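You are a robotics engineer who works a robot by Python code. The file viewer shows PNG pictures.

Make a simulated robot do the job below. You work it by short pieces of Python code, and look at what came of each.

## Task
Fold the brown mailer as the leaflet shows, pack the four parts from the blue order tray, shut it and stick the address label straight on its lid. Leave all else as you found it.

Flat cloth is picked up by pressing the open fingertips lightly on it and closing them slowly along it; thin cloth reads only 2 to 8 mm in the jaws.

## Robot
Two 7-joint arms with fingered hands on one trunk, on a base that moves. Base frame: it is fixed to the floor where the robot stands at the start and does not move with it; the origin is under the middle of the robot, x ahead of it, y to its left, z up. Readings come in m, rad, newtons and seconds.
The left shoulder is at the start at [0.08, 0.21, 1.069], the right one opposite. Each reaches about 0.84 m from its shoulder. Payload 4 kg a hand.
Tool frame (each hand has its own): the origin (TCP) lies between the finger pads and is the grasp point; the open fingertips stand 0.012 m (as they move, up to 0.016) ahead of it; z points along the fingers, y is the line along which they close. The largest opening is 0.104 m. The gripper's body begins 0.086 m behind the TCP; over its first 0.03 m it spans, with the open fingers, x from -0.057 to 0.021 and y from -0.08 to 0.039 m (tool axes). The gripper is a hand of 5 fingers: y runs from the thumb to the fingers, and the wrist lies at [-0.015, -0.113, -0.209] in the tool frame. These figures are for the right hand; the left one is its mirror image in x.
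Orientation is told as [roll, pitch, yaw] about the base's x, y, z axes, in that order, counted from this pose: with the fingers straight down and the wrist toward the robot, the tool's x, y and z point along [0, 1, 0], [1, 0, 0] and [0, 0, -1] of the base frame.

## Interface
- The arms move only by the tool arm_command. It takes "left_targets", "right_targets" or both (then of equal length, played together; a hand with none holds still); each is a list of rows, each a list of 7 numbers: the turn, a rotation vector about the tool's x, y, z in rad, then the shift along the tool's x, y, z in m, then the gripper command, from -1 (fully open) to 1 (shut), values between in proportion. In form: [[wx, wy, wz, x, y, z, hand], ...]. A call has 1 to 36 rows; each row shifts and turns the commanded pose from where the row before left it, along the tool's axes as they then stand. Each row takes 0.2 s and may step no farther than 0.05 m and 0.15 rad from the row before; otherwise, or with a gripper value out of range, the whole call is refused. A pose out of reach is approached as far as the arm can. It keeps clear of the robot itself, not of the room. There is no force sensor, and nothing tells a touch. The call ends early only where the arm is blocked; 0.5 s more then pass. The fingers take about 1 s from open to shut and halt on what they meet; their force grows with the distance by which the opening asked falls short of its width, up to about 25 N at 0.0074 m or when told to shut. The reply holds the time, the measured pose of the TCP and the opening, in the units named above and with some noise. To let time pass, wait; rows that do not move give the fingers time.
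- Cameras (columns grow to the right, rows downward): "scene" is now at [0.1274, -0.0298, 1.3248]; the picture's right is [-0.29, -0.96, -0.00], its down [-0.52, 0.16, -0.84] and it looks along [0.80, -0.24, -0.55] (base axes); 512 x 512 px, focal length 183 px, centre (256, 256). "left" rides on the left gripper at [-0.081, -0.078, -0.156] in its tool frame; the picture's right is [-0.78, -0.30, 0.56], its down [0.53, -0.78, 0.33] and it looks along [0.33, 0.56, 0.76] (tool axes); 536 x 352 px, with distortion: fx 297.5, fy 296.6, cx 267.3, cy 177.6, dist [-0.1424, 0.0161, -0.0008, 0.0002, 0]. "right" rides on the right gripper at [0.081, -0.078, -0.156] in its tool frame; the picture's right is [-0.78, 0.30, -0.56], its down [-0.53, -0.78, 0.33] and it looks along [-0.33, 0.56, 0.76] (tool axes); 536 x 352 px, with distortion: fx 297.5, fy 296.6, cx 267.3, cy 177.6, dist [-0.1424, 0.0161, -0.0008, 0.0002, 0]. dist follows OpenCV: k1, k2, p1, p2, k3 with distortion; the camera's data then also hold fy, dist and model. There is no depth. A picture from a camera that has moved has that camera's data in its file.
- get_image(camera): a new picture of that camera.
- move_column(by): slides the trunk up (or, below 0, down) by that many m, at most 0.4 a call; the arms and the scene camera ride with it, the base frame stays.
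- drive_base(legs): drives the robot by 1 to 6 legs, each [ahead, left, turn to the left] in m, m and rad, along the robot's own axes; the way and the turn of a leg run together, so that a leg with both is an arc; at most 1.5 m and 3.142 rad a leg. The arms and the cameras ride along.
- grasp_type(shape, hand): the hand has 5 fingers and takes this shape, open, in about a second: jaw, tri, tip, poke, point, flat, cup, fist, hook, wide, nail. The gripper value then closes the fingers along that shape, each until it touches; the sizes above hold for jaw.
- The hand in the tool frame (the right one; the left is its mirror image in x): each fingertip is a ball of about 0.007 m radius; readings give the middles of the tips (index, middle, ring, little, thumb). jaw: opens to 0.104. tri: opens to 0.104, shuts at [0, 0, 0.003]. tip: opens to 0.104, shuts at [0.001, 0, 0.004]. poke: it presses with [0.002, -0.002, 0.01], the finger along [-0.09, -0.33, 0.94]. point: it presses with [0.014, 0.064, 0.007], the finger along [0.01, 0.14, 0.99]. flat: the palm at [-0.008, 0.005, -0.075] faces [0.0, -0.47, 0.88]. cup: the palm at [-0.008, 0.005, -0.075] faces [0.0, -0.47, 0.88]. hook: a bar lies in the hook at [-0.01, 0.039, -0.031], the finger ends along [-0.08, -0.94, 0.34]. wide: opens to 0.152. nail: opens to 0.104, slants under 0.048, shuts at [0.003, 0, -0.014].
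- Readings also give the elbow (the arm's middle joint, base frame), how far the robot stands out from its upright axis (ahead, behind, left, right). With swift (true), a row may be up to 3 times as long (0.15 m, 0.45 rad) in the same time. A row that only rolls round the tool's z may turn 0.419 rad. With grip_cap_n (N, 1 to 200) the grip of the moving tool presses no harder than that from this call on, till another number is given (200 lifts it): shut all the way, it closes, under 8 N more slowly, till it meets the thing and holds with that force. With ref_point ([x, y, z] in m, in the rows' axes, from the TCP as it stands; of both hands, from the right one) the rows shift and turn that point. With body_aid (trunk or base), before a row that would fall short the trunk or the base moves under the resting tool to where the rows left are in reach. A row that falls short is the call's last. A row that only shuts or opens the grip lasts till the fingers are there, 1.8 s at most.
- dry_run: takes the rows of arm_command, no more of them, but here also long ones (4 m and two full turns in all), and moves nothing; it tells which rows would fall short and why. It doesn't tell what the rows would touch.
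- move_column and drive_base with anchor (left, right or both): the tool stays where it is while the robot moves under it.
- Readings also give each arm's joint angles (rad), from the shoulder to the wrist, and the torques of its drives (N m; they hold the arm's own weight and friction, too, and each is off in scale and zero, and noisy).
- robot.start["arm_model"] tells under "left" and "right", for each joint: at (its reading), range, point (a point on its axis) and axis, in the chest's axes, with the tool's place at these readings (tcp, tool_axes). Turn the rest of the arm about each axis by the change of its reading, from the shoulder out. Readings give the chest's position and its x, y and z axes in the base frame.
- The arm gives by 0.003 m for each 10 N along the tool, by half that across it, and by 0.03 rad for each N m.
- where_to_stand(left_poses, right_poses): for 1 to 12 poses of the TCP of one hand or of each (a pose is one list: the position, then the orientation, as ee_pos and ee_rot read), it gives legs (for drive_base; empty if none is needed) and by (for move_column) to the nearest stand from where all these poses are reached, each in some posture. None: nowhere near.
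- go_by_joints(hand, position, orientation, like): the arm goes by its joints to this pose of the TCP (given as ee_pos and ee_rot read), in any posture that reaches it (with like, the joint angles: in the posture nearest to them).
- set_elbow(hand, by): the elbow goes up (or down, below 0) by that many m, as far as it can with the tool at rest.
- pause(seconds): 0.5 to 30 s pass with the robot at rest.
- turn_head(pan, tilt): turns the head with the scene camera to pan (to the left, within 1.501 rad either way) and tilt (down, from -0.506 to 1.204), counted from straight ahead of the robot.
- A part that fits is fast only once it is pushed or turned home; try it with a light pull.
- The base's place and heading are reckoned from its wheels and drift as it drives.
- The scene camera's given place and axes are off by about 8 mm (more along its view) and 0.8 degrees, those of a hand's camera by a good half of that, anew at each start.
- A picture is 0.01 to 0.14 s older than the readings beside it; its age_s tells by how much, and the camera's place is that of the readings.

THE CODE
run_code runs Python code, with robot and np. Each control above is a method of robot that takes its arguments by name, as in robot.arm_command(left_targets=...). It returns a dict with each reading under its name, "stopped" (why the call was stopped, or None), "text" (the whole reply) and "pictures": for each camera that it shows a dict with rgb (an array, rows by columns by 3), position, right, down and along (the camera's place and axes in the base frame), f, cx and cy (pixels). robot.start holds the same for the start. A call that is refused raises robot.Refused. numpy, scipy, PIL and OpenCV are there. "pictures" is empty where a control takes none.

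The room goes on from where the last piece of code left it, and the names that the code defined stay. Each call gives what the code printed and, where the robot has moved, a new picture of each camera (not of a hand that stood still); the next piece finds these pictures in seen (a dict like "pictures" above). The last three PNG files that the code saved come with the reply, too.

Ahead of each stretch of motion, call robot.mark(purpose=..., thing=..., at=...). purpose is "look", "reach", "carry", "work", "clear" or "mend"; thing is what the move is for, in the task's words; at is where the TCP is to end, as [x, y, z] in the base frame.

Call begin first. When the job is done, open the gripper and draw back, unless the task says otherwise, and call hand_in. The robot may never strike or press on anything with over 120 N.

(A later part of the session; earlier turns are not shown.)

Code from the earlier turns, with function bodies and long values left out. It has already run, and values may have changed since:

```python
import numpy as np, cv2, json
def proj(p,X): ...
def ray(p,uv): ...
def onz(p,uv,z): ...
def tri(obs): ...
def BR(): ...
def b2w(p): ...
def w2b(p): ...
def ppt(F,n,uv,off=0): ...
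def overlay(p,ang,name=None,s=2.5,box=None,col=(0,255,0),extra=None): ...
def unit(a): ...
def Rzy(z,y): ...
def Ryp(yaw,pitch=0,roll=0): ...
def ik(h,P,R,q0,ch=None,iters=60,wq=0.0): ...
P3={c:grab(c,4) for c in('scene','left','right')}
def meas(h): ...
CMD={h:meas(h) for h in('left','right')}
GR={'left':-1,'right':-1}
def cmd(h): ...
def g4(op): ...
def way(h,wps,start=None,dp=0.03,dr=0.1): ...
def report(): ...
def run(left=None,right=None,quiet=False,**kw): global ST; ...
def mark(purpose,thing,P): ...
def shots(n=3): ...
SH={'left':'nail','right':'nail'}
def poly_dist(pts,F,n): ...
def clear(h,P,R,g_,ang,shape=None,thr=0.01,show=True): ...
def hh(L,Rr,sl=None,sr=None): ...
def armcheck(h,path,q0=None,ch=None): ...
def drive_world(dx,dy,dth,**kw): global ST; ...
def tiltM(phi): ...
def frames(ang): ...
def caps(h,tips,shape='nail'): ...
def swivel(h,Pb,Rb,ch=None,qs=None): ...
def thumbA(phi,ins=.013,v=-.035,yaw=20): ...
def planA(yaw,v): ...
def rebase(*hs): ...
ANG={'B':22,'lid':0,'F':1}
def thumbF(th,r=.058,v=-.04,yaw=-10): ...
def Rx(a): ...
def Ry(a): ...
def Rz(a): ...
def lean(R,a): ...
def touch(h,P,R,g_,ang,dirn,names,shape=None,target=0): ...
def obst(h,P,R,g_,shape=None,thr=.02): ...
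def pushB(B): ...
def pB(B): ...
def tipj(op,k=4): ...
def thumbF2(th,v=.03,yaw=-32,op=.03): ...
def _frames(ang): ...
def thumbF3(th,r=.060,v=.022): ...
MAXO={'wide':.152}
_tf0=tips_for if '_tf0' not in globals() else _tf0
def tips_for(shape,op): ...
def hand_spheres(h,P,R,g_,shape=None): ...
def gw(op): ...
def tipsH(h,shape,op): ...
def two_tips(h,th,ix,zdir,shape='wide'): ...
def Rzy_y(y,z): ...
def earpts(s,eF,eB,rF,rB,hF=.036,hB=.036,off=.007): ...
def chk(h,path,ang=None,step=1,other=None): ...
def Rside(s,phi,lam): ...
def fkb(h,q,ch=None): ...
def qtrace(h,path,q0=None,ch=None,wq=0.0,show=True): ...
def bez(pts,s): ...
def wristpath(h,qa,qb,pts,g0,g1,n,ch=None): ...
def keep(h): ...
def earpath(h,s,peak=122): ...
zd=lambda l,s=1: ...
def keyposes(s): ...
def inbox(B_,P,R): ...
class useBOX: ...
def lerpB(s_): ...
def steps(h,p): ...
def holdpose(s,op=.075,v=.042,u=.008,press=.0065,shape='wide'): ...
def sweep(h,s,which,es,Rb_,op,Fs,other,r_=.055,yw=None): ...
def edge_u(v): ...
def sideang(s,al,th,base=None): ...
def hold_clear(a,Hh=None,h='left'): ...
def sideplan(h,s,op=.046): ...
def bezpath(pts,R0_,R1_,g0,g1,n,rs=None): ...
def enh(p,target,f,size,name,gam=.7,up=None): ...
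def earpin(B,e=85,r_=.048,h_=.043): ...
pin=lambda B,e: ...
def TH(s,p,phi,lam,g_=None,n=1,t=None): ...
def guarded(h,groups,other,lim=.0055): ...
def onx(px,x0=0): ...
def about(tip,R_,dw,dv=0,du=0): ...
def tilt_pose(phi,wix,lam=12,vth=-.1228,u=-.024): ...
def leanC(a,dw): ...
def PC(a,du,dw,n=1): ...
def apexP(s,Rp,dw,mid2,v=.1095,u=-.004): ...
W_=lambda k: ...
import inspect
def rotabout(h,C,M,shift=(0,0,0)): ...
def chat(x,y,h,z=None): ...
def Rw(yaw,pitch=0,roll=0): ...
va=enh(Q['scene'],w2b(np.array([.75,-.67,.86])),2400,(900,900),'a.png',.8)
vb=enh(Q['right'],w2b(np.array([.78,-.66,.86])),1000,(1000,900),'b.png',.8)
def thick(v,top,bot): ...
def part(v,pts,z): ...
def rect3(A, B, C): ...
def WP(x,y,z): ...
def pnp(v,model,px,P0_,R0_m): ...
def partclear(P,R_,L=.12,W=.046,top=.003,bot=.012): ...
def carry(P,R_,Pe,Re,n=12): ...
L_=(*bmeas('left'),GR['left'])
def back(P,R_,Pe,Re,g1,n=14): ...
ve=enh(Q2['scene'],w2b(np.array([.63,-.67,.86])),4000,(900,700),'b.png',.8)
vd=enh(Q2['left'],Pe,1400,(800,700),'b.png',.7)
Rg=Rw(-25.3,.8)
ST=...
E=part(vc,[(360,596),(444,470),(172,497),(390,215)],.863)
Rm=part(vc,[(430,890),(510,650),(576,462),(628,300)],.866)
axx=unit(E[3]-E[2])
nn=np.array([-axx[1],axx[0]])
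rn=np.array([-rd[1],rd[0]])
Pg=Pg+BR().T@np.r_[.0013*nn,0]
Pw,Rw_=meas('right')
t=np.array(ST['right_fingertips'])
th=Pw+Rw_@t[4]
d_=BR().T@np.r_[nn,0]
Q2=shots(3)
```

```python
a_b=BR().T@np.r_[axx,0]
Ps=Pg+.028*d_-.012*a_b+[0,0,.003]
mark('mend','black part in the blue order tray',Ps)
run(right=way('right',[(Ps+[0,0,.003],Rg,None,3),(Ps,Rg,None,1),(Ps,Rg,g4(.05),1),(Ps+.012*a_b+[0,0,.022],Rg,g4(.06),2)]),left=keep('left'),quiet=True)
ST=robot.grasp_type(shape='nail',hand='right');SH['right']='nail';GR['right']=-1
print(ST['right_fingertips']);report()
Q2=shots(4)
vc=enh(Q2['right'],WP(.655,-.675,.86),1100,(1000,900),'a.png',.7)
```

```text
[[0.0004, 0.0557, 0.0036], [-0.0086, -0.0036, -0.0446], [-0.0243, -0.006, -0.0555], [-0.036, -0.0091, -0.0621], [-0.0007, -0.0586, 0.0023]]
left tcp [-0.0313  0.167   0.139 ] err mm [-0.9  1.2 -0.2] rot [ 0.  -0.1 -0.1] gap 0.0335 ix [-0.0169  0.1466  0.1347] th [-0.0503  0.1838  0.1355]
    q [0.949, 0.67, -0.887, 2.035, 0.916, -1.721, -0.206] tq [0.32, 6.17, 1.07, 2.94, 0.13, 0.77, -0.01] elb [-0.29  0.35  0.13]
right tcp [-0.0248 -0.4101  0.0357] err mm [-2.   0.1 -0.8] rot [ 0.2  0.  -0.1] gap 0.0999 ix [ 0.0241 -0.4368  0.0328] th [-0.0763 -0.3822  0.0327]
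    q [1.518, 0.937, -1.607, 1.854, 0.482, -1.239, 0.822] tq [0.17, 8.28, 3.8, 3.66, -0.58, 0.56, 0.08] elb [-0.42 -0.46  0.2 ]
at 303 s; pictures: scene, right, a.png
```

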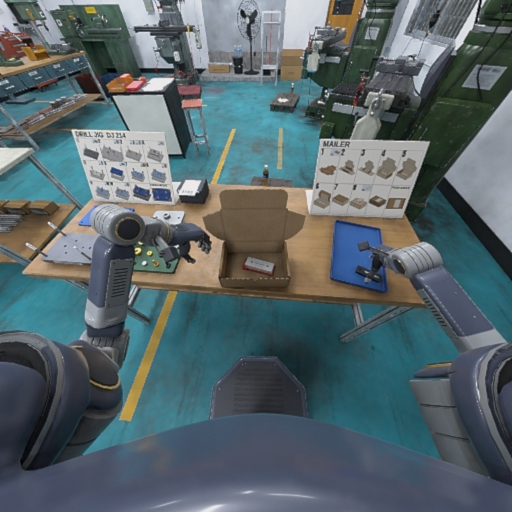

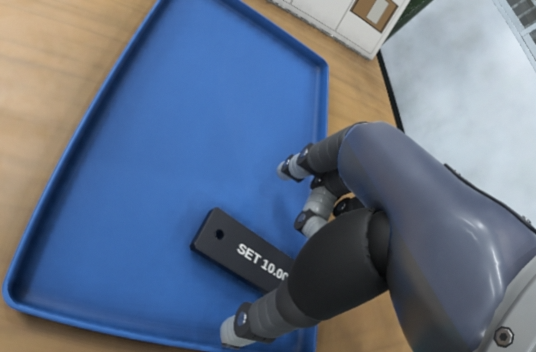

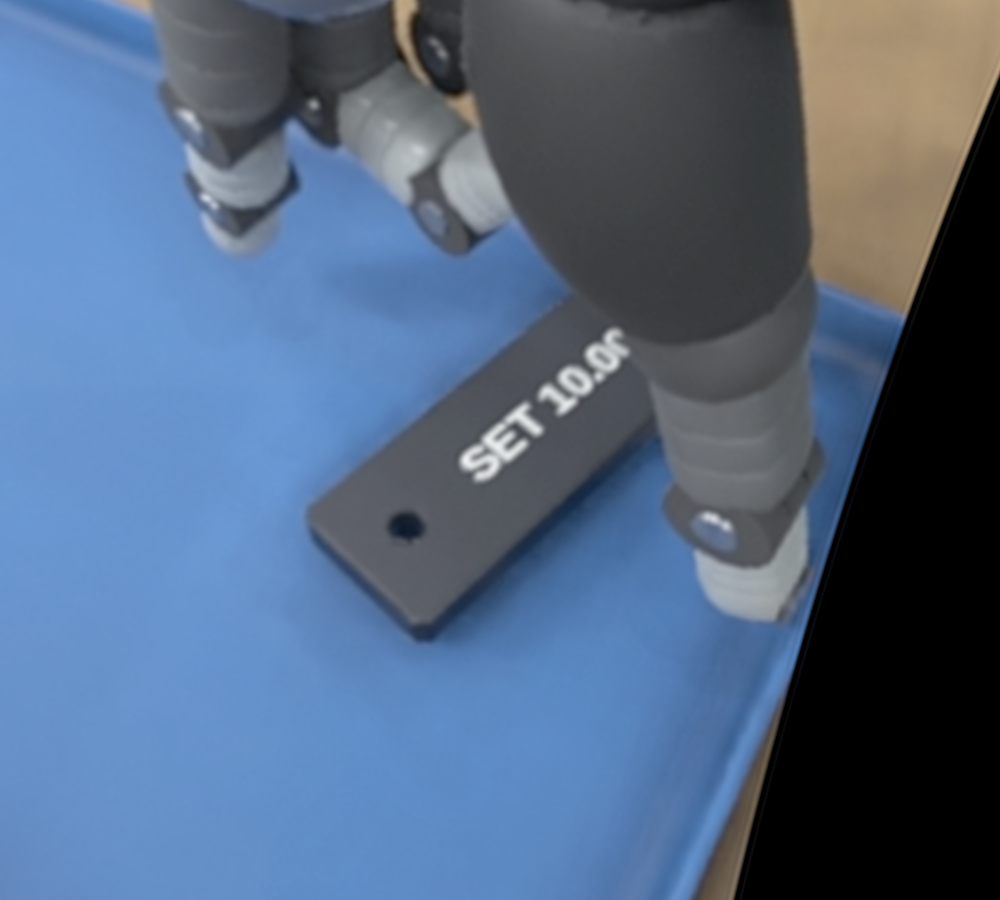

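```python
E2=part(vc,[(304,516),(424,629),(575,295),(655,412),(406,526)],.864)
ax2=unit(unit(E2[2]-E2[0])+unit(E2[3]-E2[1]));print(np.degrees(np.arctan2(ax2[0],-ax2[1])),np.linalg.norm(E2[0]-E2[1]))
for nm,v_ in(('ve',ve),('va',va),('P3',P3['scene'])):
    c0=np.array([.6445,-.635]) if nm!='P3' else np.array([.640,-.652])
    ss=np.arange(-.02,.11,.0005);prof=[]
    for s_ in ss:
        q_=[np.r_[c0+axx*s_+nn*k,.864] for k in(-.011,-.009,.009,.011)]
        uv=proj(v_,np.array(q_)).astype(np.float32);val=cv2.remap(v_['rgb'],uv[None,:,0],uv[None,:,1],cv2.INTER_LINEAR)[0].astype(float).mean(0);prof.append(val[2]-val[0])
    print(nm,[(round(s_,3),int(p_)) for s_,p_ in zip(ss[::4],prof[::4]) if s_<.012 or s_>.07])
```

```text
[[0.6845, -0.6502], [0.6576, -0.6351], [0.6492, -0.7122], [0.6282, -0.6883], [0.6664, -0.653]]
-29.25674367417411 0.030906331082443967
ve [(np.float64(-0.02), 92), (np.float64(-0.018), 91), (np.float64(-0.016), 91), (np.float64(-0.014), 90), (np.float64(-0.012), 90), (np.float64(-0.01), 88), (np.float64(-0.008), 84), (np.float64(-0.006), 77), (np.float64(-0.004), 68), (np.float64(-0.002), 55), (np.float64(0.0), 39), (np.float64(0.002), 26), (np.float64(0.004), 19), (np.float64(0.006), 15), (np.float64(0.008), 13), (np.float64(0.01), 12), (np.float64(0.07), 16), (np.float64(0.072), 15), (np.float64(0.074), 15), (np.float64(0.076), 15), (np.float64(0.078), 17), (np.float64(0.08), 21), (np.float64(0.082), 25), (np.float64(0.084), 30), (np.float64(0.086), 36), (np.float64(0.088), 40), (np.float64(0.09), 43), (np.float64(0.092), 47), (np.float64(0.094), 50), (np.float64(0.096), 52), (np.float64(0.098), 52), (np.float64(0.1), 46), (np.float64(0.102), 33), (np.float64(0.104), 15), (np.float64(0.106), -4), (np.float64(0.108), -21)]
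va [(np.float64(-0.02), 90), (np.float64(-0.018), 90), (np.float64(-0.016), 89), (np.float64(-0.014), 88), (np.float64(-0.012), 86), (np.float64(-0.01), 84), (np.float64(-0.008), 79), (np.float64(-0.006), 72), (np.float64(-0.004), 60), (np.float64(-0.002), 46), (np.float64(0.0), 32), (np.float64(0.002), 22), (np.float64(0.004), 15), (np.float64(0.006), 13), (np.float64(0.008), 13), (np.float64(0.01), 13), (np.float64(0.07), 16), (np.float64(0.072), 16), (np.float64(0.074), 17), (np.float64(0.076), 19), (np.float64(0.078), 22), (np.float64(0.08), 27), (np.float64(0.082), 34), (np.float64(0.084), 41), (np.float64(0.086), 47), (np.float64(0.088), 51), (np.float64(0.09), 54), (np.float64(0.092), 57), (np.float64(0.094), 61), (np.float64(0.096), 63), (np.float64(0.098), 62), (np.float64(0.1), 56), (np.float64(0.102), 27), (np.float64(0.104), 4), (np.float64(0.106), -6), (np.float64(0.108), -14)]
P3 [(np.float64(-0.02), 87), (np.float64(-0.018), 86), (np.float64(-0.016), 85), (np.float64(-0.014), 82), (np.float64(-0.012), 78), (np.float64(-0.01), 70), (np.float64(-0.008), 59), (np.float64(-0.006), 45), (np.float64(-0.004), 32), (np.float64(-0.002), 22), (np.float64(0.0), 15), (np.float64(0.002), 12), (np.float64(0.004), 12), (np.float64(0.006), 12), (np.float64(0.008), 13), (np.float64(0.01), 13), (np.float64(0.07), 15), (np.float64(0.072), 16), (np.float64(0.074), 16), (np.float64(0.076), 19), (np.float64(0.078), 23), (np.float64(0.08), 31), (np.float64(0.082), 38), (np.float64(0.084), 45), (np.float64(0.086), 51), (np.float64(0.088), 55), (np.float64(0.09), 58), (np.float64(0.092), 63), (np.float64(0.094), 64), (np.float64(0.096), 63), (np.float64(0.098), 57), (np.float64(0.1), 42), (np.float64(0.102), 22), (np.float64(0.104), -2), (np.float64(0.106), -26), (np.float64(0.108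), -43)]
at 303 s; pictures: none, as the robot has not moved
```

```python
cB=(E2[0]+E2[1])/2+ax2*.0415;n2=np.array([-ax2[1],ax2[0]]);print(cB)
Rg=Rw(-29.3,0);Pg=WP(*(cB+ax2*.002),.8635)
run(right=way('right',[(Pg+[0,0,.018],Rg,g4(.043),2),(Pg+[0,0,.018],Rg,g4(.042),3)]),left=keep('left'))
Pw,Rw_=meas('right');t=np.array(ST['right_fingertips']);print(t[[0,4]])
for k in(0,4): X=Pw+Rw_@t[k];print('s',(X[:2]-cB)@ax2,'n',(X[:2]-cB)@n2,X[2])
Q2=shots(4)
vc=enh(Q2['right'],WP(*cB,.865),1500,(1000,900),'a.png',.7)
```

```text
[ 0.65076464 -0.67888056]
left tcp [-0.0313  0.167   0.139 ] err mm [-0.9  1.1 -0.2] rot [-0.  -0.1 -0.1] gap 0.0335 ix [-0.0169  0.1466  0.1347] th [-0.0503  0.1838  0.1355]
    q [0.949, 0.67, -0.887, 2.035, 0.916, -1.721, -0.206] tq [0.32, 6.11, 1.02, 2.99, 0.14, 0.78, 0.02] elb [-0.29  0.35  0.13]
right tcp [-0.0374 -0.415   0.0315] err mm [-0.2 -1.1 -0. ] rot [0.3 0.  0.1] gap 0.0424 ix [-0.0137 -0.4297  0.046 ] th [-0.0615 -0.3986  0.0467]
    q [1.557, 0.911, -1.623, 1.88, 0.445, -1.279, 0.867] tq [0.09, 7.76, 3.78, 3.37, -0.61, 0.57, 0.05] elb [-0.43 -0.46  0.19]
[[ 0.0006  0.0278 -0.0145]
 [ 0.0008 -0.0292 -0.0151]]
s 0.0024617820855250432 n 0.02830028187185696 0.895874785320796
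s 0.002362710737809008 n -0.028698047297117304 0.8966367937284421
at 306 s; pictures: scene, right, a.png
```

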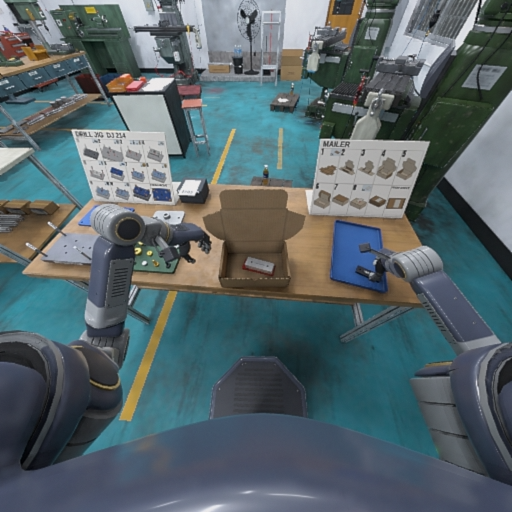

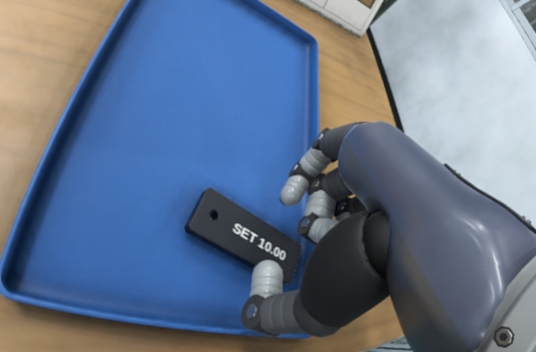

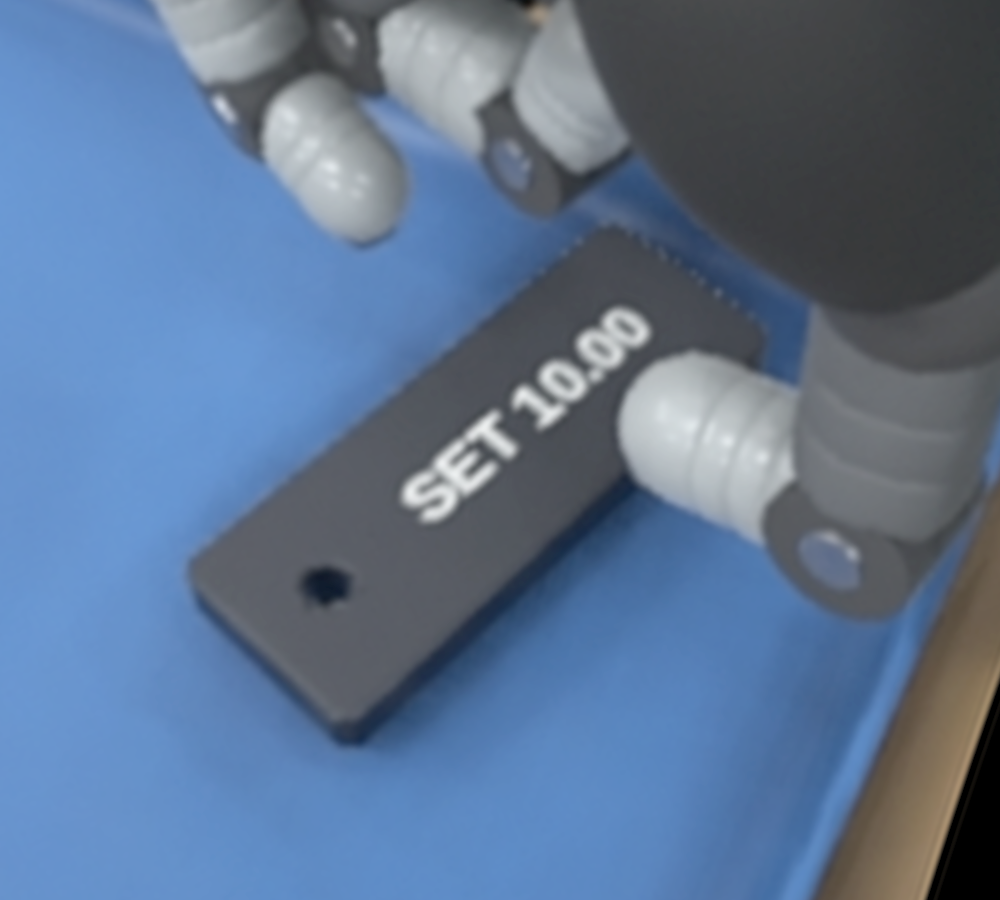

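```python
E3=part(vc,[(183,573),(345,733),(612,217),(773,330)],.864)
cB=E3.mean(0);ax2=unit(E3[2]+E3[3]-E3[0]-E3[1]);n2=np.array([-ax2[1],ax2[0]]);print(cB,np.linalg.norm(E3[2]+E3[3]-E3[0]-E3[1])/2,np.degrees(np.arctan2(ax2[0],-ax2[1])))
def intool(v,px,x):
    o=Rw_.T@(v['position']-Pw);d=Rw_.T@ray(v,np.array(px,float));return np.round(o+d*(x-o[0])/d[0],4)
print('thumb joint',intool(vc,(830,558),.010),'index joint',intool(vc,(226,106),.008),'tip',intool(vc,(682,418),.0008),intool(vc,(355,186),.0006))
for z in(.862,.866,.87): R2=part(vc,[(812,870),(905,615)],z)
print(tri([(vc,np.array([812,870.])),(vb,np.array([380,890.]))]) if 0 else '')
print('rim n',[(np.round((q_-cB)@ax2,4),np.round((q_-cB)@n2,4)) for q_ in R2])
```

```text
[[0.6854, -0.6512], [0.6587, -0.6357], [0.6452, -0.7238], [0.6186, -0.7089]]
[ 0.65197765 -0.67988167] 0.08318879309174611 -28.853111458106117
thumb joint [ 0.01   -0.0508 -0.0263] index joint [ 0.008   0.041  -0.0217] tip [ 0.0008 -0.0261 -0.0151] [ 0.0006  0.0271 -0.0123]
[[0.6018, -0.6342], [0.5951, -0.6697]]
[[0.6023, -0.6328], [0.5958, -0.6675]]
[[0.6028, -0.6314], [0.5964, -0.6652]]

rim n [(np.float64(-0.0188), np.float64(-0.0665)), (np.float64(0.014), np.float64(-0.0557))]
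at 306 s; pictures: none, as the robot has not moved
```

```python
Rg=Rw(-29,0);e=meas('right')[0]-CMD['right'][0]
Pg=WP(*(cB+ax2*.001+n2*.0018-e[:2]*.5),.8452)
mark('reach','black part in the blue order tray',Pg)
run(right=way('right',[(Pg+[0,0,.012],Rg,None,1),(Pg,Rg,None,2)]),left=keep('left'))
Pw,Rw_=meas('right');t=np.array(ST['right_fingertips']);print(t[[0,4]])
for k in(0,4): X=Pw+Rw_@t[k];print('s',(X[:2]-cB)@ax2,'n',(X[:2]-cB)@n2,X[2])
Q2=shots(2)
vc=enh(Q2['right'],WP(*cB,.865),1300,(1000,900),'a.png',.7)
if min((Pw+Rw_@t[k])[2] for k in(0,4))<.8635 and max((Pw+Rw_@t[k])[2] for k in(0,4))<.865:
    run(right=[(Pg,Rg,g4(.016))],left=keep('left'),grip_cap_n=14);print(ST['right_fingertips'])
    run(right=way('right',[(Pg+[0,0,.024],Rg,None,3)]),left=keep('left'));print(ST['right_fingertips'])
    Q2=shots(3);vc=enh(Q2['right'],cmd('right')[0]+[0,0,.015],1300,(1000,900),'b.png',.7)
```

```text
left tcp [-0.0315  0.1672  0.1391] err mm [-1.1  1.3 -0. ] rot [-0.  -0.1 -0.1] gap 0.0335 ix [-0.0171  0.1468  0.1348] th [-0.0505  0.184   0.1356]
    q [0.948, 0.674, -0.885, 2.035, 0.92, -1.723, -0.202] tq [0.37, 5.94, 1.05, 2.83, 0.09, 0.85, -0.01] elb [-0.29  0.35  0.13]
right tcp [-0.0348 -0.4166 -0.004 ] err mm [-0.9 -2.1  0.7] rot [ 0.3 -0.2 -0.2] gap 0.043 ix [-0.0112 -0.4313  0.0105] th [-0.059  -0.4002  0.0111]
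    q [1.574, 0.86, -1.696, 1.806, 0.375, -1.183, 0.876] tq [0.51, 7.14, 2.87, 3.0, -0.51, 0.39, 0.0] elb [-0.43 -0.45  0.18]
[[ 0.0006  0.0278 -0.0145]
 [ 0.0008 -0.0292 -0.0151]]
s 0.002410280688774608 n 0.02973410271479124 0.8604266759384042
s 0.001866734839701572 n -0.02726345955747397 0.8610451037265883
left tcp [-0.0315  0.1674  0.1389] err mm [-1.1  1.5 -0.2] rot [-0.  -0.1 -0.1] gap 0.0335 ix [-0.017   0.147   0.1346] th [-0.0504  0.1842  0.1354]
    q [0.948, 0.674, -0.885, 2.035, 0.918, -1.721, -0.202] tq [-0.2, 6.04, 1.07, 2.7, 0.16, 0.82, 0.03] elb [-0.29  0.35  0.13]
right tcp [-0.035  -0.4167 -0.0036] err mm [-1.1 -2.2  1.1] rot [ 0.3 -0.2 -0.2] gap 0.0299 ix [-0.0162 -0.427   0.0105] th [-0.0534 -0.4018  0.0109]
    q [1.574, 0.86, -1.696, 1.806, 0.375, -1.183, 0.876] tq [-0.16, 6.98, 2.55, 3.43, -0.37, 0.31, 0.04] elb [-0.43 -0.45  0.18]
[[0.0017, 0.0213, -0.0141], [-0.0092, -0.0036, -0.0474], [-0.0245, -0.0064, -0.0556], [-0.036, -0.0091, -0.0621], [0.0026, -0.0236, -0.0145]]
left tcp [-0.0312  0.1669  0.139 ] err mm [-0.8  1.1 -0.1] rot [ 0.  -0.1 -0.1] gap 0.0335 ix [-0.0168  0.1465  0.1347] th [-0.0502  0.1837  0.1355]
    q [0.948, 0.674, -0.885, 2.037, 0.92, -1.723, -0.202] tq [0.05, 5.86, 0.98, 2.74, 0.15, 0.83, 0.02] elb [-0.29  0.35  0.13]
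right tcp [-0.0353 -0.4155  0.0207] err mm [-1.4 -1.   1.4] rot [ 0.3 -0.  -0.2] gap 0.0257 ix [-0.0184 -0.4249  0.0327] th [-0.0537 -0.4006  0.0352]
    q [1.56, 0.894, -1.642, 1.854, 0.422, -1.248, 0.866] tq [-0.08, 8.36, 4.01, 3.84, -0.79, 0.74, 0.08] elb [-0.42 -0.45  0.18]
[[0.0014, 0.0193, -0.012], [-0.0101, -0.0024, -0.0572], [-0.0234, -0.0066, -0.0637], [-0.0358, -0.0075, -0.0695], [0.0026, -0.0236, -0.0145]]
at 309 s; pictures: scene, right, a.png, b.png
```

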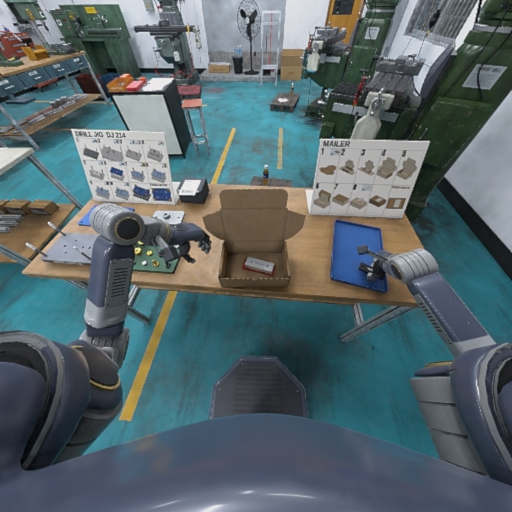

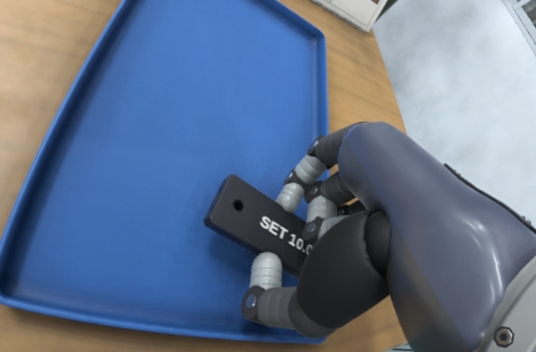

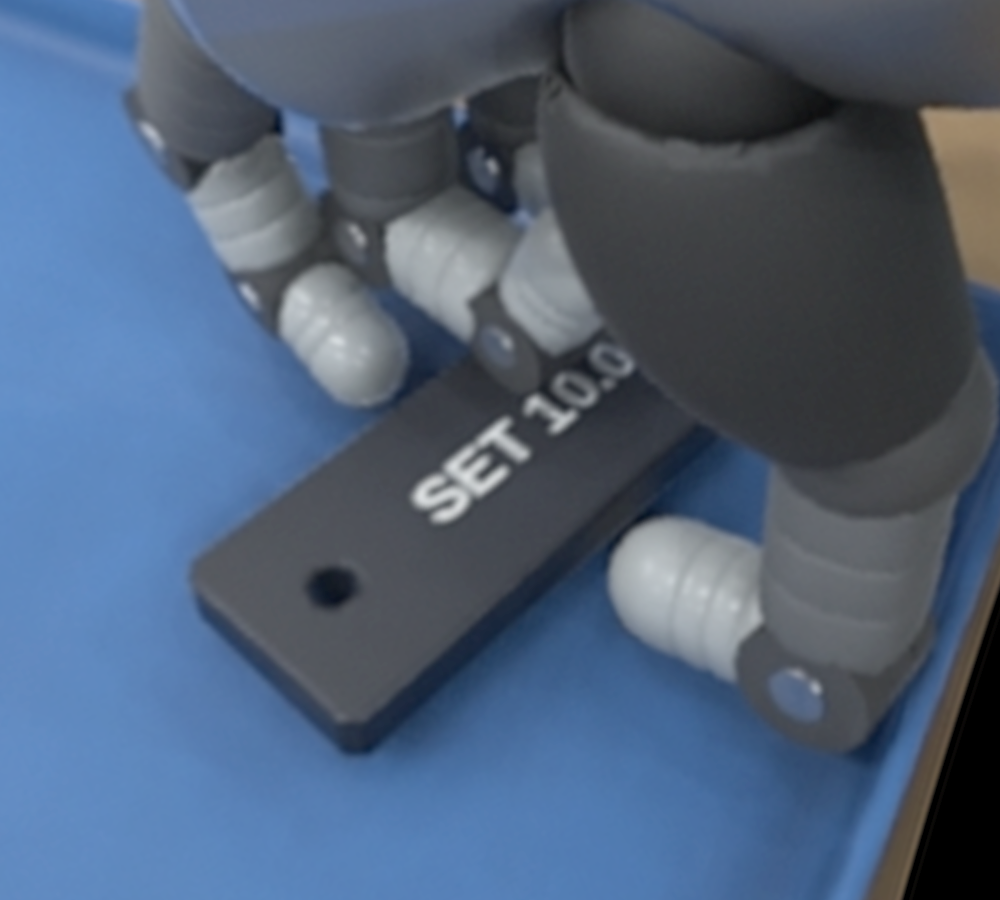

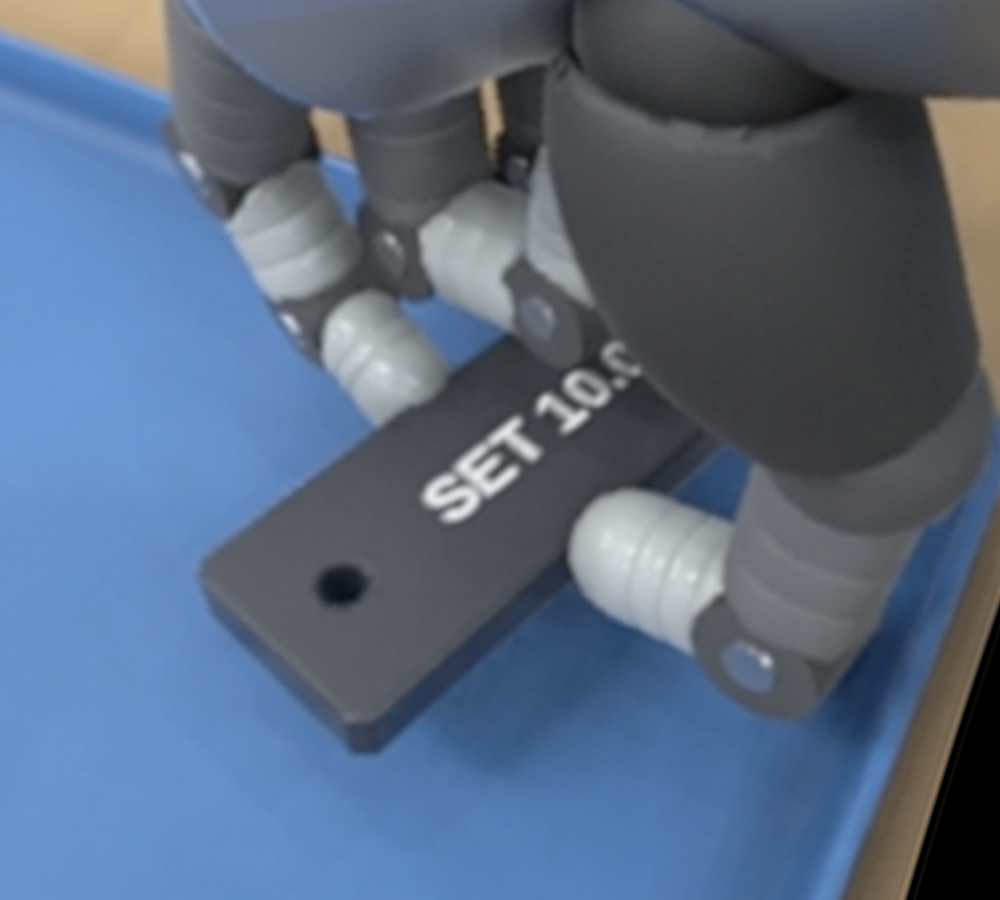

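```python
Hs=[w2b(onz(vd,np.array(p_,float),.8499+.0353)) for p_ in((312,398),(521,305))];cS=np.mean(Hs,0);yS=np.degrees(np.arctan2((Hs[1]-Hs[0])[0],-(Hs[1]-Hs[0])[1]));print(cS,yS)
P,R_=cmd('right');Re=Ryp(-18,0);Pe=np.array([cS[0]+.001,cS[1]+.003,.0285])
p=bezpath([P,np.array([P[0],P[1]+.02,.13]),np.array([-.03,-.27,.115]),np.array([Pe[0]-.01,-.10,.14]),np.array([Pe[0],Pe[1],.11]),Pe+[0,0,.02]],R_,Re,GR['right'],GR['right'],16,rs=lambda s:min(1,1.3*s))
p+=way('right',[(Pe+[0,0,.007],Re,None,1),(Pe,Re,None,1)],start=p[-1])
print(steps('right',p),min(hh(L_,q_,sr='jaw') for q_ in p),[partclear(*q_[:2],.085,.032,-.018,-.007) for q_ in p[:-2]],[clear('right',q_[0],q_[1],g4(.06),ANG,shape='jaw') for q_ in p])
mark('carry','black part from the blue order tray',Pe)
run(right=p,left=keep('left'))
Q=shots(3)
vd=enh(Q['left'],Pe+[0,0,.01],1500,(1000,900),'b.png',.7)
```

```text
[-0.00214839 -0.01808027  0.03529601] -18.77110450229109
(np.float64(0.037), np.float64(0.021)) 29 [{}, {}, {}, {}, {}, {}, {}, {}, {}, {}, {}, {}, {}, {}, {}, {}] [{}, {}, {}, {}, {}, {}, {}, {}, {}, {}, {}, {}, {}, {}, {}, {}, {}, {}]
left tcp [-0.031   0.1666  0.1389] err mm [-0.6  0.8 -0.2] rot [-0.1 -0.1 -0.1] gap 0.0335 ix [-0.0165  0.1462  0.1347] th [-0.0499  0.1834  0.1354]
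    q [0.944, 0.674, -0.885, 2.039, 0.916, -1.723, -0.197] tq [0.06, 6.35, 1.0, 2.81, 0.1, 0.82, 0.0] elb [-0.29  0.35  0.13]
right tcp [-0.0011 -0.0168  0.0312] err mm [ 0.1 -1.7  2.7] rot [ 0.4 -0.  -0. ] gap 0.0252 ix [ 0.0177 -0.0215  0.0432] th [-0.0227 -0.0071  0.0457]
    q [0.18, 0.956, -1.471, 1.637, 0.307, -1.717, 1.58] tq [0.01, 10.39, 3.8, 3.65, -1.09, 0.04, 0.11] elb [-0.16 -0.29  0.2 ]
at 313 s; pictures: scene, right, b.png
```

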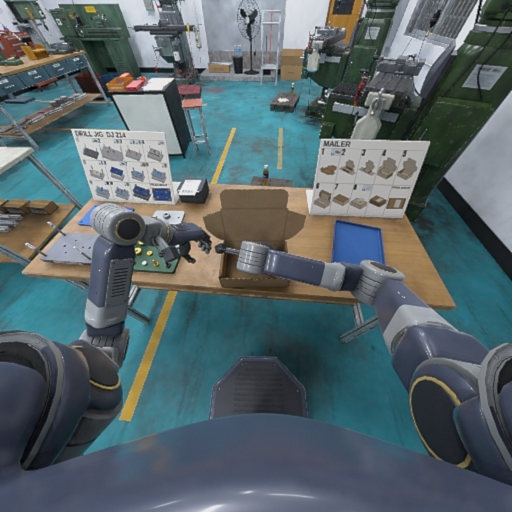

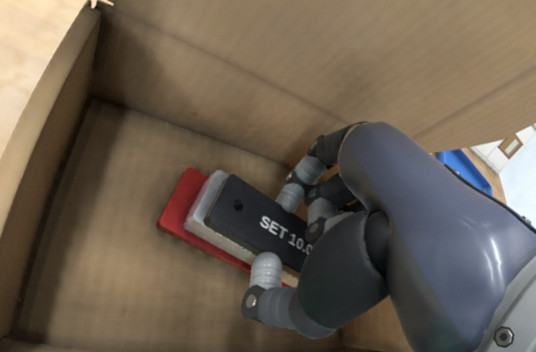

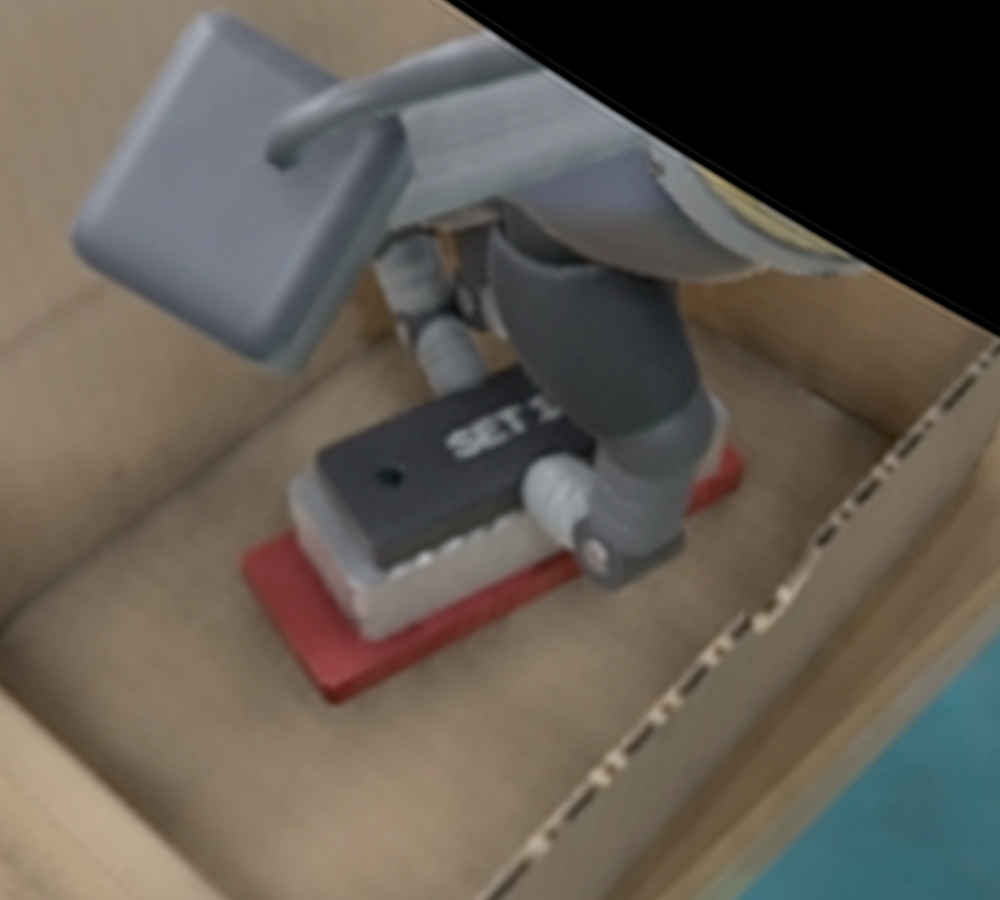

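```python
mark('clear','black part in the mailer',np.array([-.01,-.05,.15]))
p=[(Pe-[0,0,.001],Re,GR['right']),(Pe-[0,0,.001],Re,g4(.043))]
p+=way('right',[(Pe+[0,0,.025],Re,g4(.044),1),(np.array([-.01,-.035,.11]),Ryp(-5),g4(.05),3),(np.array([-.015,-.05,.17]),Ryp(12),g4(.07),3)],start=p[-1])
print(steps('right',p))
run(right=p,left=keep('left'));print(ST['right_fingertips'])
Q=shots(4)
vd=enh(Q['left'],(0,-.01,.03),1000,(1000,800),'a.png',.7)
overlay(Q['scene'],ANG,'b.png',4,(150,150,420,330))
print(MAXO)
```

```text
(np.float64(0.026), np.float64(0.099))
left tcp [-0.0311  0.1665  0.139 ] err mm [-0.6  0.7 -0.1] rot [-0.1 -0.1 -0.1] gap 0.0335 ix [-0.0166  0.1461  0.1348] th [-0.05    0.1833  0.1355]
    q [0.944, 0.677, -0.883, 2.039, 0.92, -1.724, -0.195] tq [0.24, 6.2, 1.05, 2.93, 0.15, 0.81, 0.02] elb [-0.29  0.35  0.13]
right tcp [-0.0143 -0.0536  0.1707] err mm [ 0.7 -3.6  0.7] rot [ 0.  -0.1 -0. ] gap 0.0705 ix [ 0.0263 -0.0444  0.1681] th [-0.0569 -0.0624  0.1693]
    q [0.44, 1.206, -1.25, 1.96, 0.737, -1.677, 1.004] tq [-0.26, 9.35, 4.07, 0.98, -0.78, 0.44, 0.14] elb [-0.16 -0.36  0.25]
[[0.0005, 0.0416, 0.0027], [-0.0091, -0.0025, -0.0469], [-0.0254, -0.0071, -0.0548], [-0.0363, -0.0079, -0.0623], [0.0002, -0.0435, 0.0013]]
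{'wide': 0.152}
at 316 s; pictures: scene, right, a.png, b.png
```

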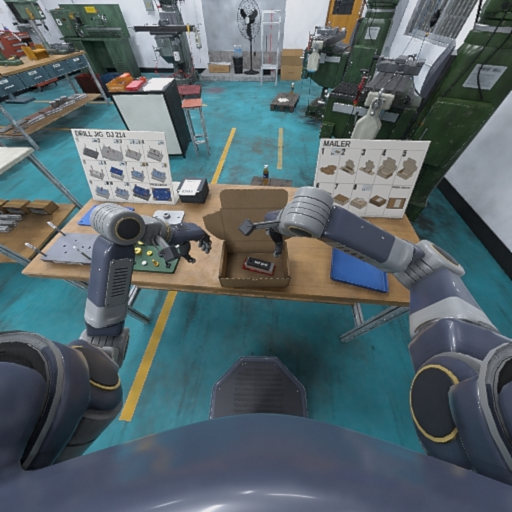

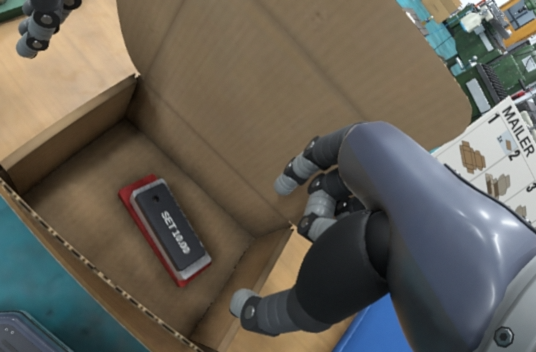

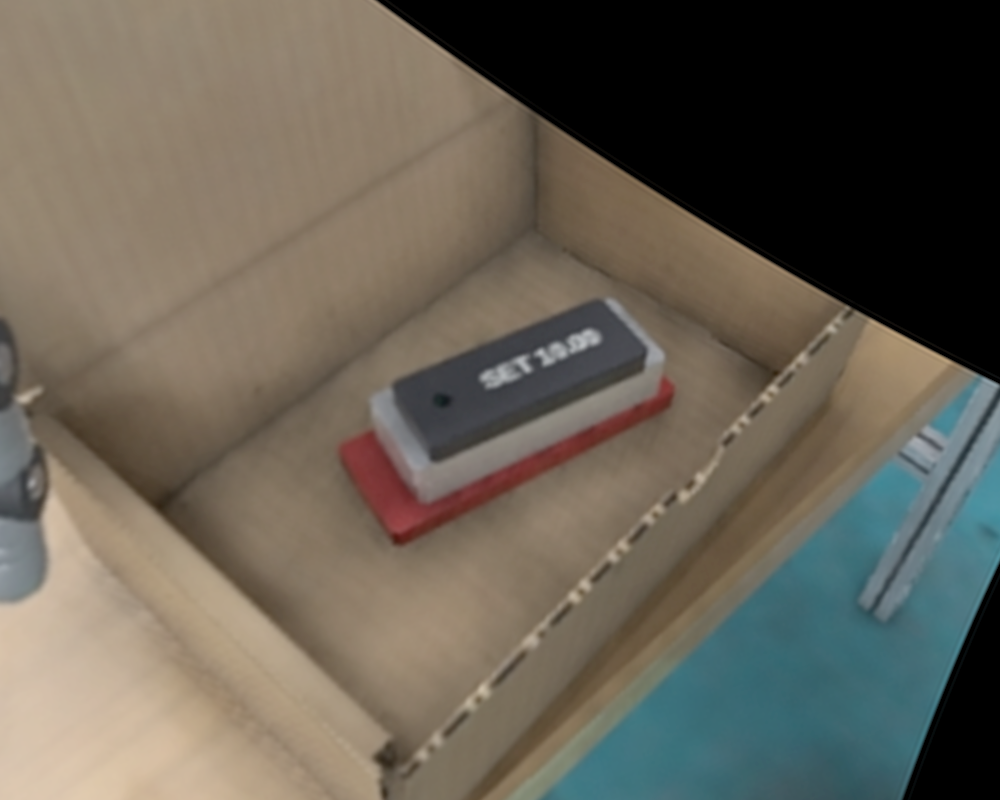

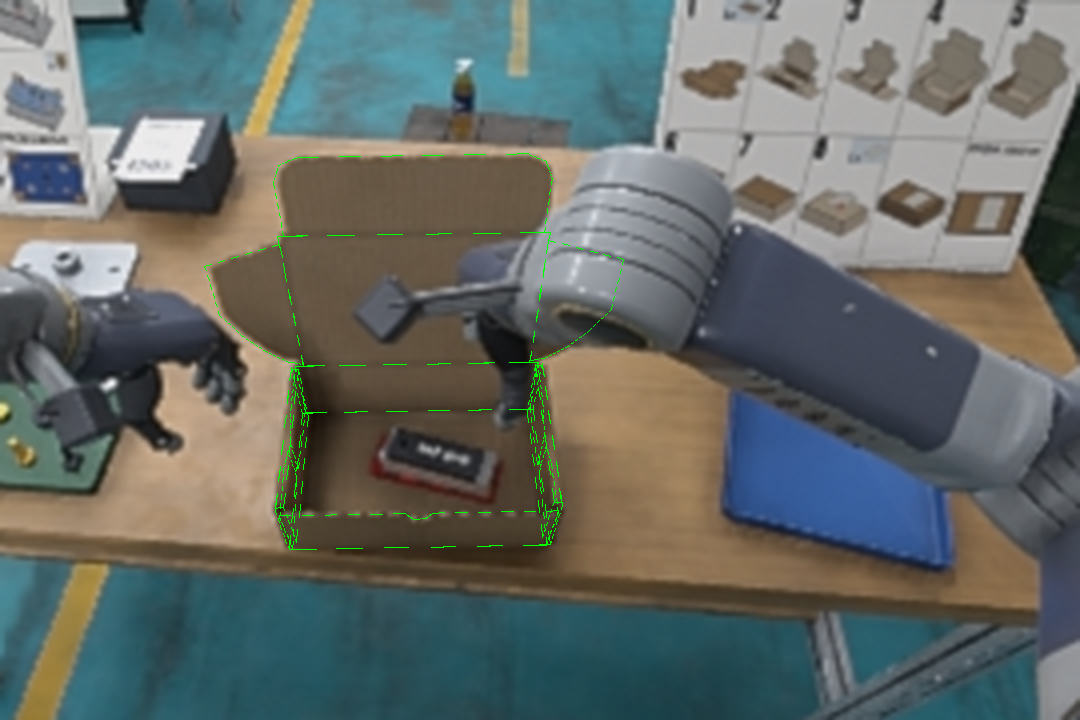

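```python
overlay(Q['right'],ANG,'a.png',2);overlay(Q['left'],ANG,'b.png',2)
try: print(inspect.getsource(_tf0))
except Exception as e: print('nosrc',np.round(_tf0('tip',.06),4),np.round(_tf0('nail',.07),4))
print(ANG)
```

```text
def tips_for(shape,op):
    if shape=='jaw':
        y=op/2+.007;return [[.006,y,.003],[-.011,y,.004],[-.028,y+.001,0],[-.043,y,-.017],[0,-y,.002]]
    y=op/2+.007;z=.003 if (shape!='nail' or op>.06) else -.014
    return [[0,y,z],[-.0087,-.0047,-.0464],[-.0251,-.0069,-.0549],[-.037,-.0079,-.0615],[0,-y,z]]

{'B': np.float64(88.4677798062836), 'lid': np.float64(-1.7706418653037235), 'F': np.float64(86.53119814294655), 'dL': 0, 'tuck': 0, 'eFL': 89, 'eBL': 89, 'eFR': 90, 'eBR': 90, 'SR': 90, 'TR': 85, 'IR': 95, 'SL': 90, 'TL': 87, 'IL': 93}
at 316 s; pictures: a.png, b.png
```

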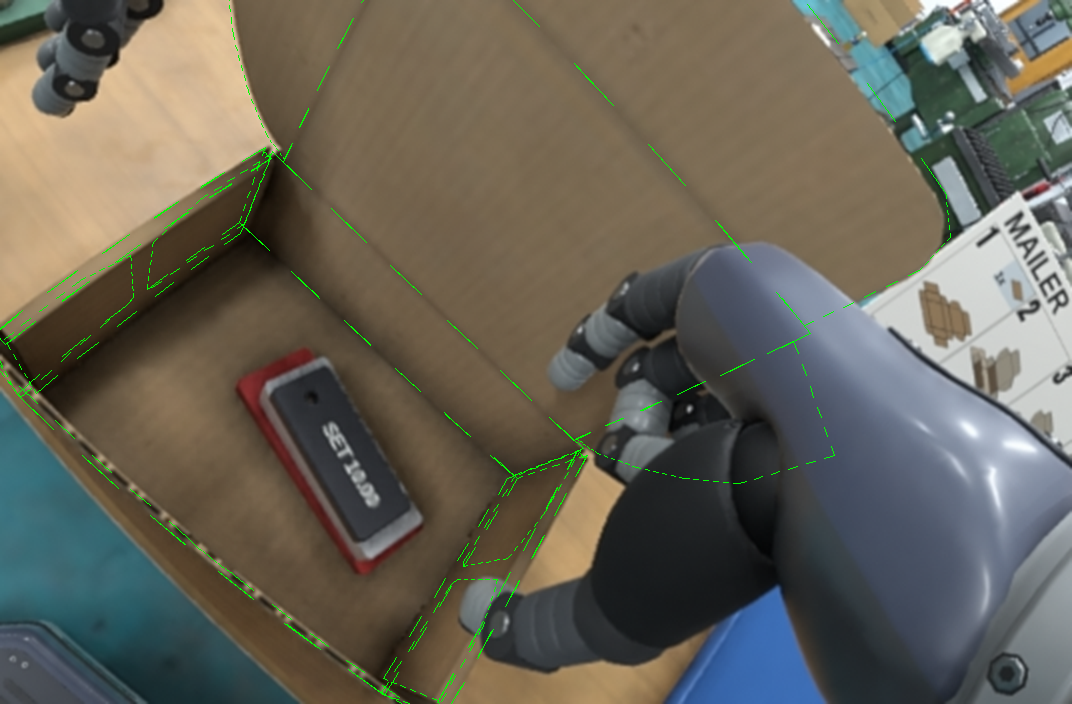

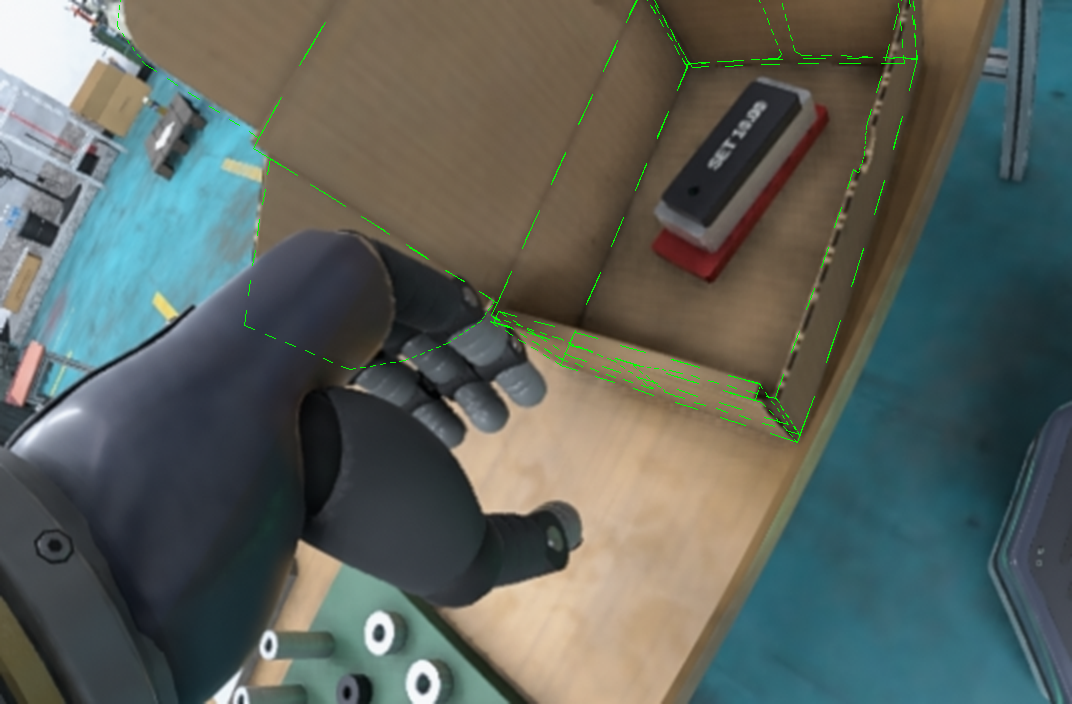

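```python
def ball(ang,n,uv,side,r=.0082): return ppt(frames(ang),n,uv,side*r)
def IX(op): return np.array([0,op/2+.007,.003])
def Rhs(s,yaw,down=0,roll=0):
    "handshake pose: fingers forward, turned inward by yaw, tipped down; roll>0 turns the palm down"
    a=np.radians(yaw);d=np.radians(down);z=np.array([np.cos(a)*np.cos(d),-s*np.sin(a)*np.cos(d),-np.sin(d)]);y=np.array([np.sin(a),s*np.cos(a),0.])
    up=np.cross(z,y)*s;r=np.radians(roll);return Rzy(z,y*np.cos(r)+up*np.sin(r))
import itertools
def tuckpose(tau,Rr,op,v0,r0=.057,r1=.049):
    A=dict(ANG);A['tuck']=tau;r=r0+(r1-r0)*tau/100
    return (ball(A,'tuck',(.2906+r,v0),-1)-Rr@IX(op),Rr,g4(op)),A
res=[]
for yaw,pit in itertools.product((0,25,50,70),(10,25,40)):
    Rr=Ryp(yaw,pit);out=[]
    for tau in(0,50,100):
        w_,A=tuckpose(tau,Rr,.07,-.02);q,e,m,el=ik('right',b2w(w_[0]),BR()@Rr,ST['right_joint angles'],wq=.15)
        c=clear('right',*w_,A,shape='tip');out.append((round(m,2),round(q[5],2),{k:v[0] for k,v in c.items()}))
    print(yaw,pit,out)
for yaw,dn,rl in itertools.product((25,40),(0,15),(0,45,90)):
    Rl=Rhs(1,yaw,dn,rl);A=dict(ANG);A['tuck']=60
    Pl=ball(A,'lid',(.1453+.112,.03),1)-Rl@IX(.02);q,e,m,el=ik('left',b2w(Pl),BR()@Rl,ST['left_joint angles'],wq=.15)
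    print('L',yaw,dn,rl,round(e,3),round(m,2),np.round(q,1),{k:v[0] for k,v in clear('left',Pl,Rl,g4(.02),A,shape='tip',thr=.02).items()},[min(hh((Pl,Rl,g4(.02)),tuckpose(t_,Ryp(y_,25),.07,-.02)[0],'tip','tip') for t_ in(0,30,60)) for y_ in(0,25,50)])
```

```text
0 10 [(np.float64(0.36), np.float64(-1.64), {'tuck': 0}), (np.float64(0.33), np.float64(-1.68), {'tuck': 0}), (np.float64(0.32), np.float64(-1.69), {'tuck': 0})]
0 25 [(np.float64(0.34), np.float64(-1.66), {'tuck': -3}), (np.float64(0.24), np.float64(-1.76), {'tuck': 0}), (np.float64(0.21), np.float64(-1.8), {'tuck': 0})]
0 40 [(np.float64(0.39), np.float64(-1.62), {'tuck': -5}), (np.float64(0.27), np.float64(-1.74), {'tuck': 0}), (np.float64(0.33), np.float64(-1.68), {'tuck': 0})]
25 10 [(np.float64(0.62), np.float64(-1.39), {'tuck': 0}), (np.float64(0.59), np.float64(-1.42), {'tuck': 0}), (np.float64(0.56), np.float64(-1.39), {'tuck': 0})]
25 25 [(np.float64(0.63), np.float64(-1.21), {'tuck': -3}), (np.float64(0.46), np.float64(-1.27), {'tuck': 0}), (np.float64(0.41), np.float64(-1.24), {'tuck': 0})]
25 40 [(np.float64(0.53), np.float64(-0.96), {'tuck': -5}), (np.float64(0.39), np.float64(-1.02), {'tuck': 0}), (np.float64(0.37), np.float64(-0.94), {'tuck': 0})]
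50 10 [(np.float64(0.74), np.float64(-1.27), {'tuck': -1}), (np.float64(0.75), np.float64(-1.26), {'tuck': 0}), (np.float64(0.71), np.float64(-1.2), {'tuck': 0})]
50 25 [(np.float64(0.84), np.float64(-0.99), {'tuck': -2}), (np.float64(0.66), np.float64(-0.99), {'tuck': 0}), (np.float64(0.6), np.float64(-0.9), {'tuck': 0})]
50 40 [(np.float64(0.78), np.float64(-0.58), {'tuck': -4}), (np.float64(0.61), np.float64(-0.55), {'tuck': -6}), (np.float64(0.58), np.float64(-0.37), {'tuck': 0})]
70 10 [(np.float64(0.65), np.float64(-1.36), {'tuck': -1}), (np.float64(0.68), np.float64(-1.33), {'tuck': 0}), (np.float64(0.75), np.float64(-1.26), {'tuck': 0})]
70 25 [(np.float64(0.83), np.float64(-1.18), {'tuck': -3}), (np.float64(0.87), np.float64(-1.14), {'tuck': 0}), (np.float64(0.89), np.float64(-1.07), {'tuck': 0})]
70 40 [(np.float64(0.98), np.float64(-1.03), {'lid': 2, 'tuck': -9}), (np.float64(0.94), np.float64(-0.98), {'tuck': -6}), (np.float64(0.9), np.float64(-0.93), {'tuck': 0})]
L 25 0 0 0.0 0.24 [ 1.3 -0.9 -1.3  1.8  0.1  0.2  0.6] {'lid': 0} [20, 39, 54]
L 25 0 45 0.0 1.01 [ 0.1 -0.  -0.6  1.6  0.9  0.8 -0.1] {'F': 1, 'lid': 0} [65, 74, 74]
L 25 0 90 0.0 0.24 [ 1.6 -0.5 -1.3  1.5  2.1 -1.1 -2.4] {'base': 19, 'F': -31, 'lid': -2, 'eFL': -29, 'SL': -32, 'TL': -31, 'IL': -27} [60, 65, 65]
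L 25 15 0 0.0 0.53 [ 1.3 -0.6 -1.7  1.9 -1.4 -0.7  2.1] {'lid': 0} [-19, 10, 48]
L 25 15 45 0.0 0.7 [ 1.1 -0.5 -1.3  1.8  0.4  0.2 -0.1] {'lid': 0, 'tuck': 17} [49, 65, 70]
L 25 15 90 0.0 0.65 [ 1.2 -0.3 -1.2  1.7  2.  -0.6 -2.1] {'lid': 0, 'tuck': 14} [55, 58, 58]
L 40 0 0 0.0 0.56 [ 1.2 -0.6 -1.3  1.9  0.1 -0.1  0.9] {'lid': 0} [28, 58, 58]
L 40 0 45 0.0 0.45 [ 1.4 -0.6 -1.2  1.6  2.1 -0.7 -1.7] {'F': -6, 'lid': 0, 'eFL': -1, 'SL': 1, 'TL': 0, 'IL': 1, 'dL': 16} [75, 75, 75]
L 40 0 90 0.0 0.21 [ 0.6  0.1 -0.7  1.4  2.7 -0.9 -2.4] {'F': -2, 'lid': -2, 'tuck': 18, 'eFL': 1, 'SL': -3, 'TL': -3, 'IL': 1, 'dL': 16, 'table': 9} [68, 69, 69]
L 40 15 0 0.0 0.57 [ 0.5  0.1 -1.1  2.  -0.7 -0.9  2.2] {'lid': 0} [6, 34, 54]
L 40 15 45 0.0 0.73 [ 0.1 -0.1 -0.4  1.8  0.9  0.1 -0.2] {'lid': 0, 'tuck': 13, 'dL': 17} [69, 73, 73]
L 40 15 90 0.0 0.75 [ 0.9  0.  -0.9  1.6  2.1 -0.7 -1.9] {'lid': 0, 'tuck': 6, 'dL': 16} [64, 64, 64]
at 316 s; pictures: none, as the robot has not moved
```

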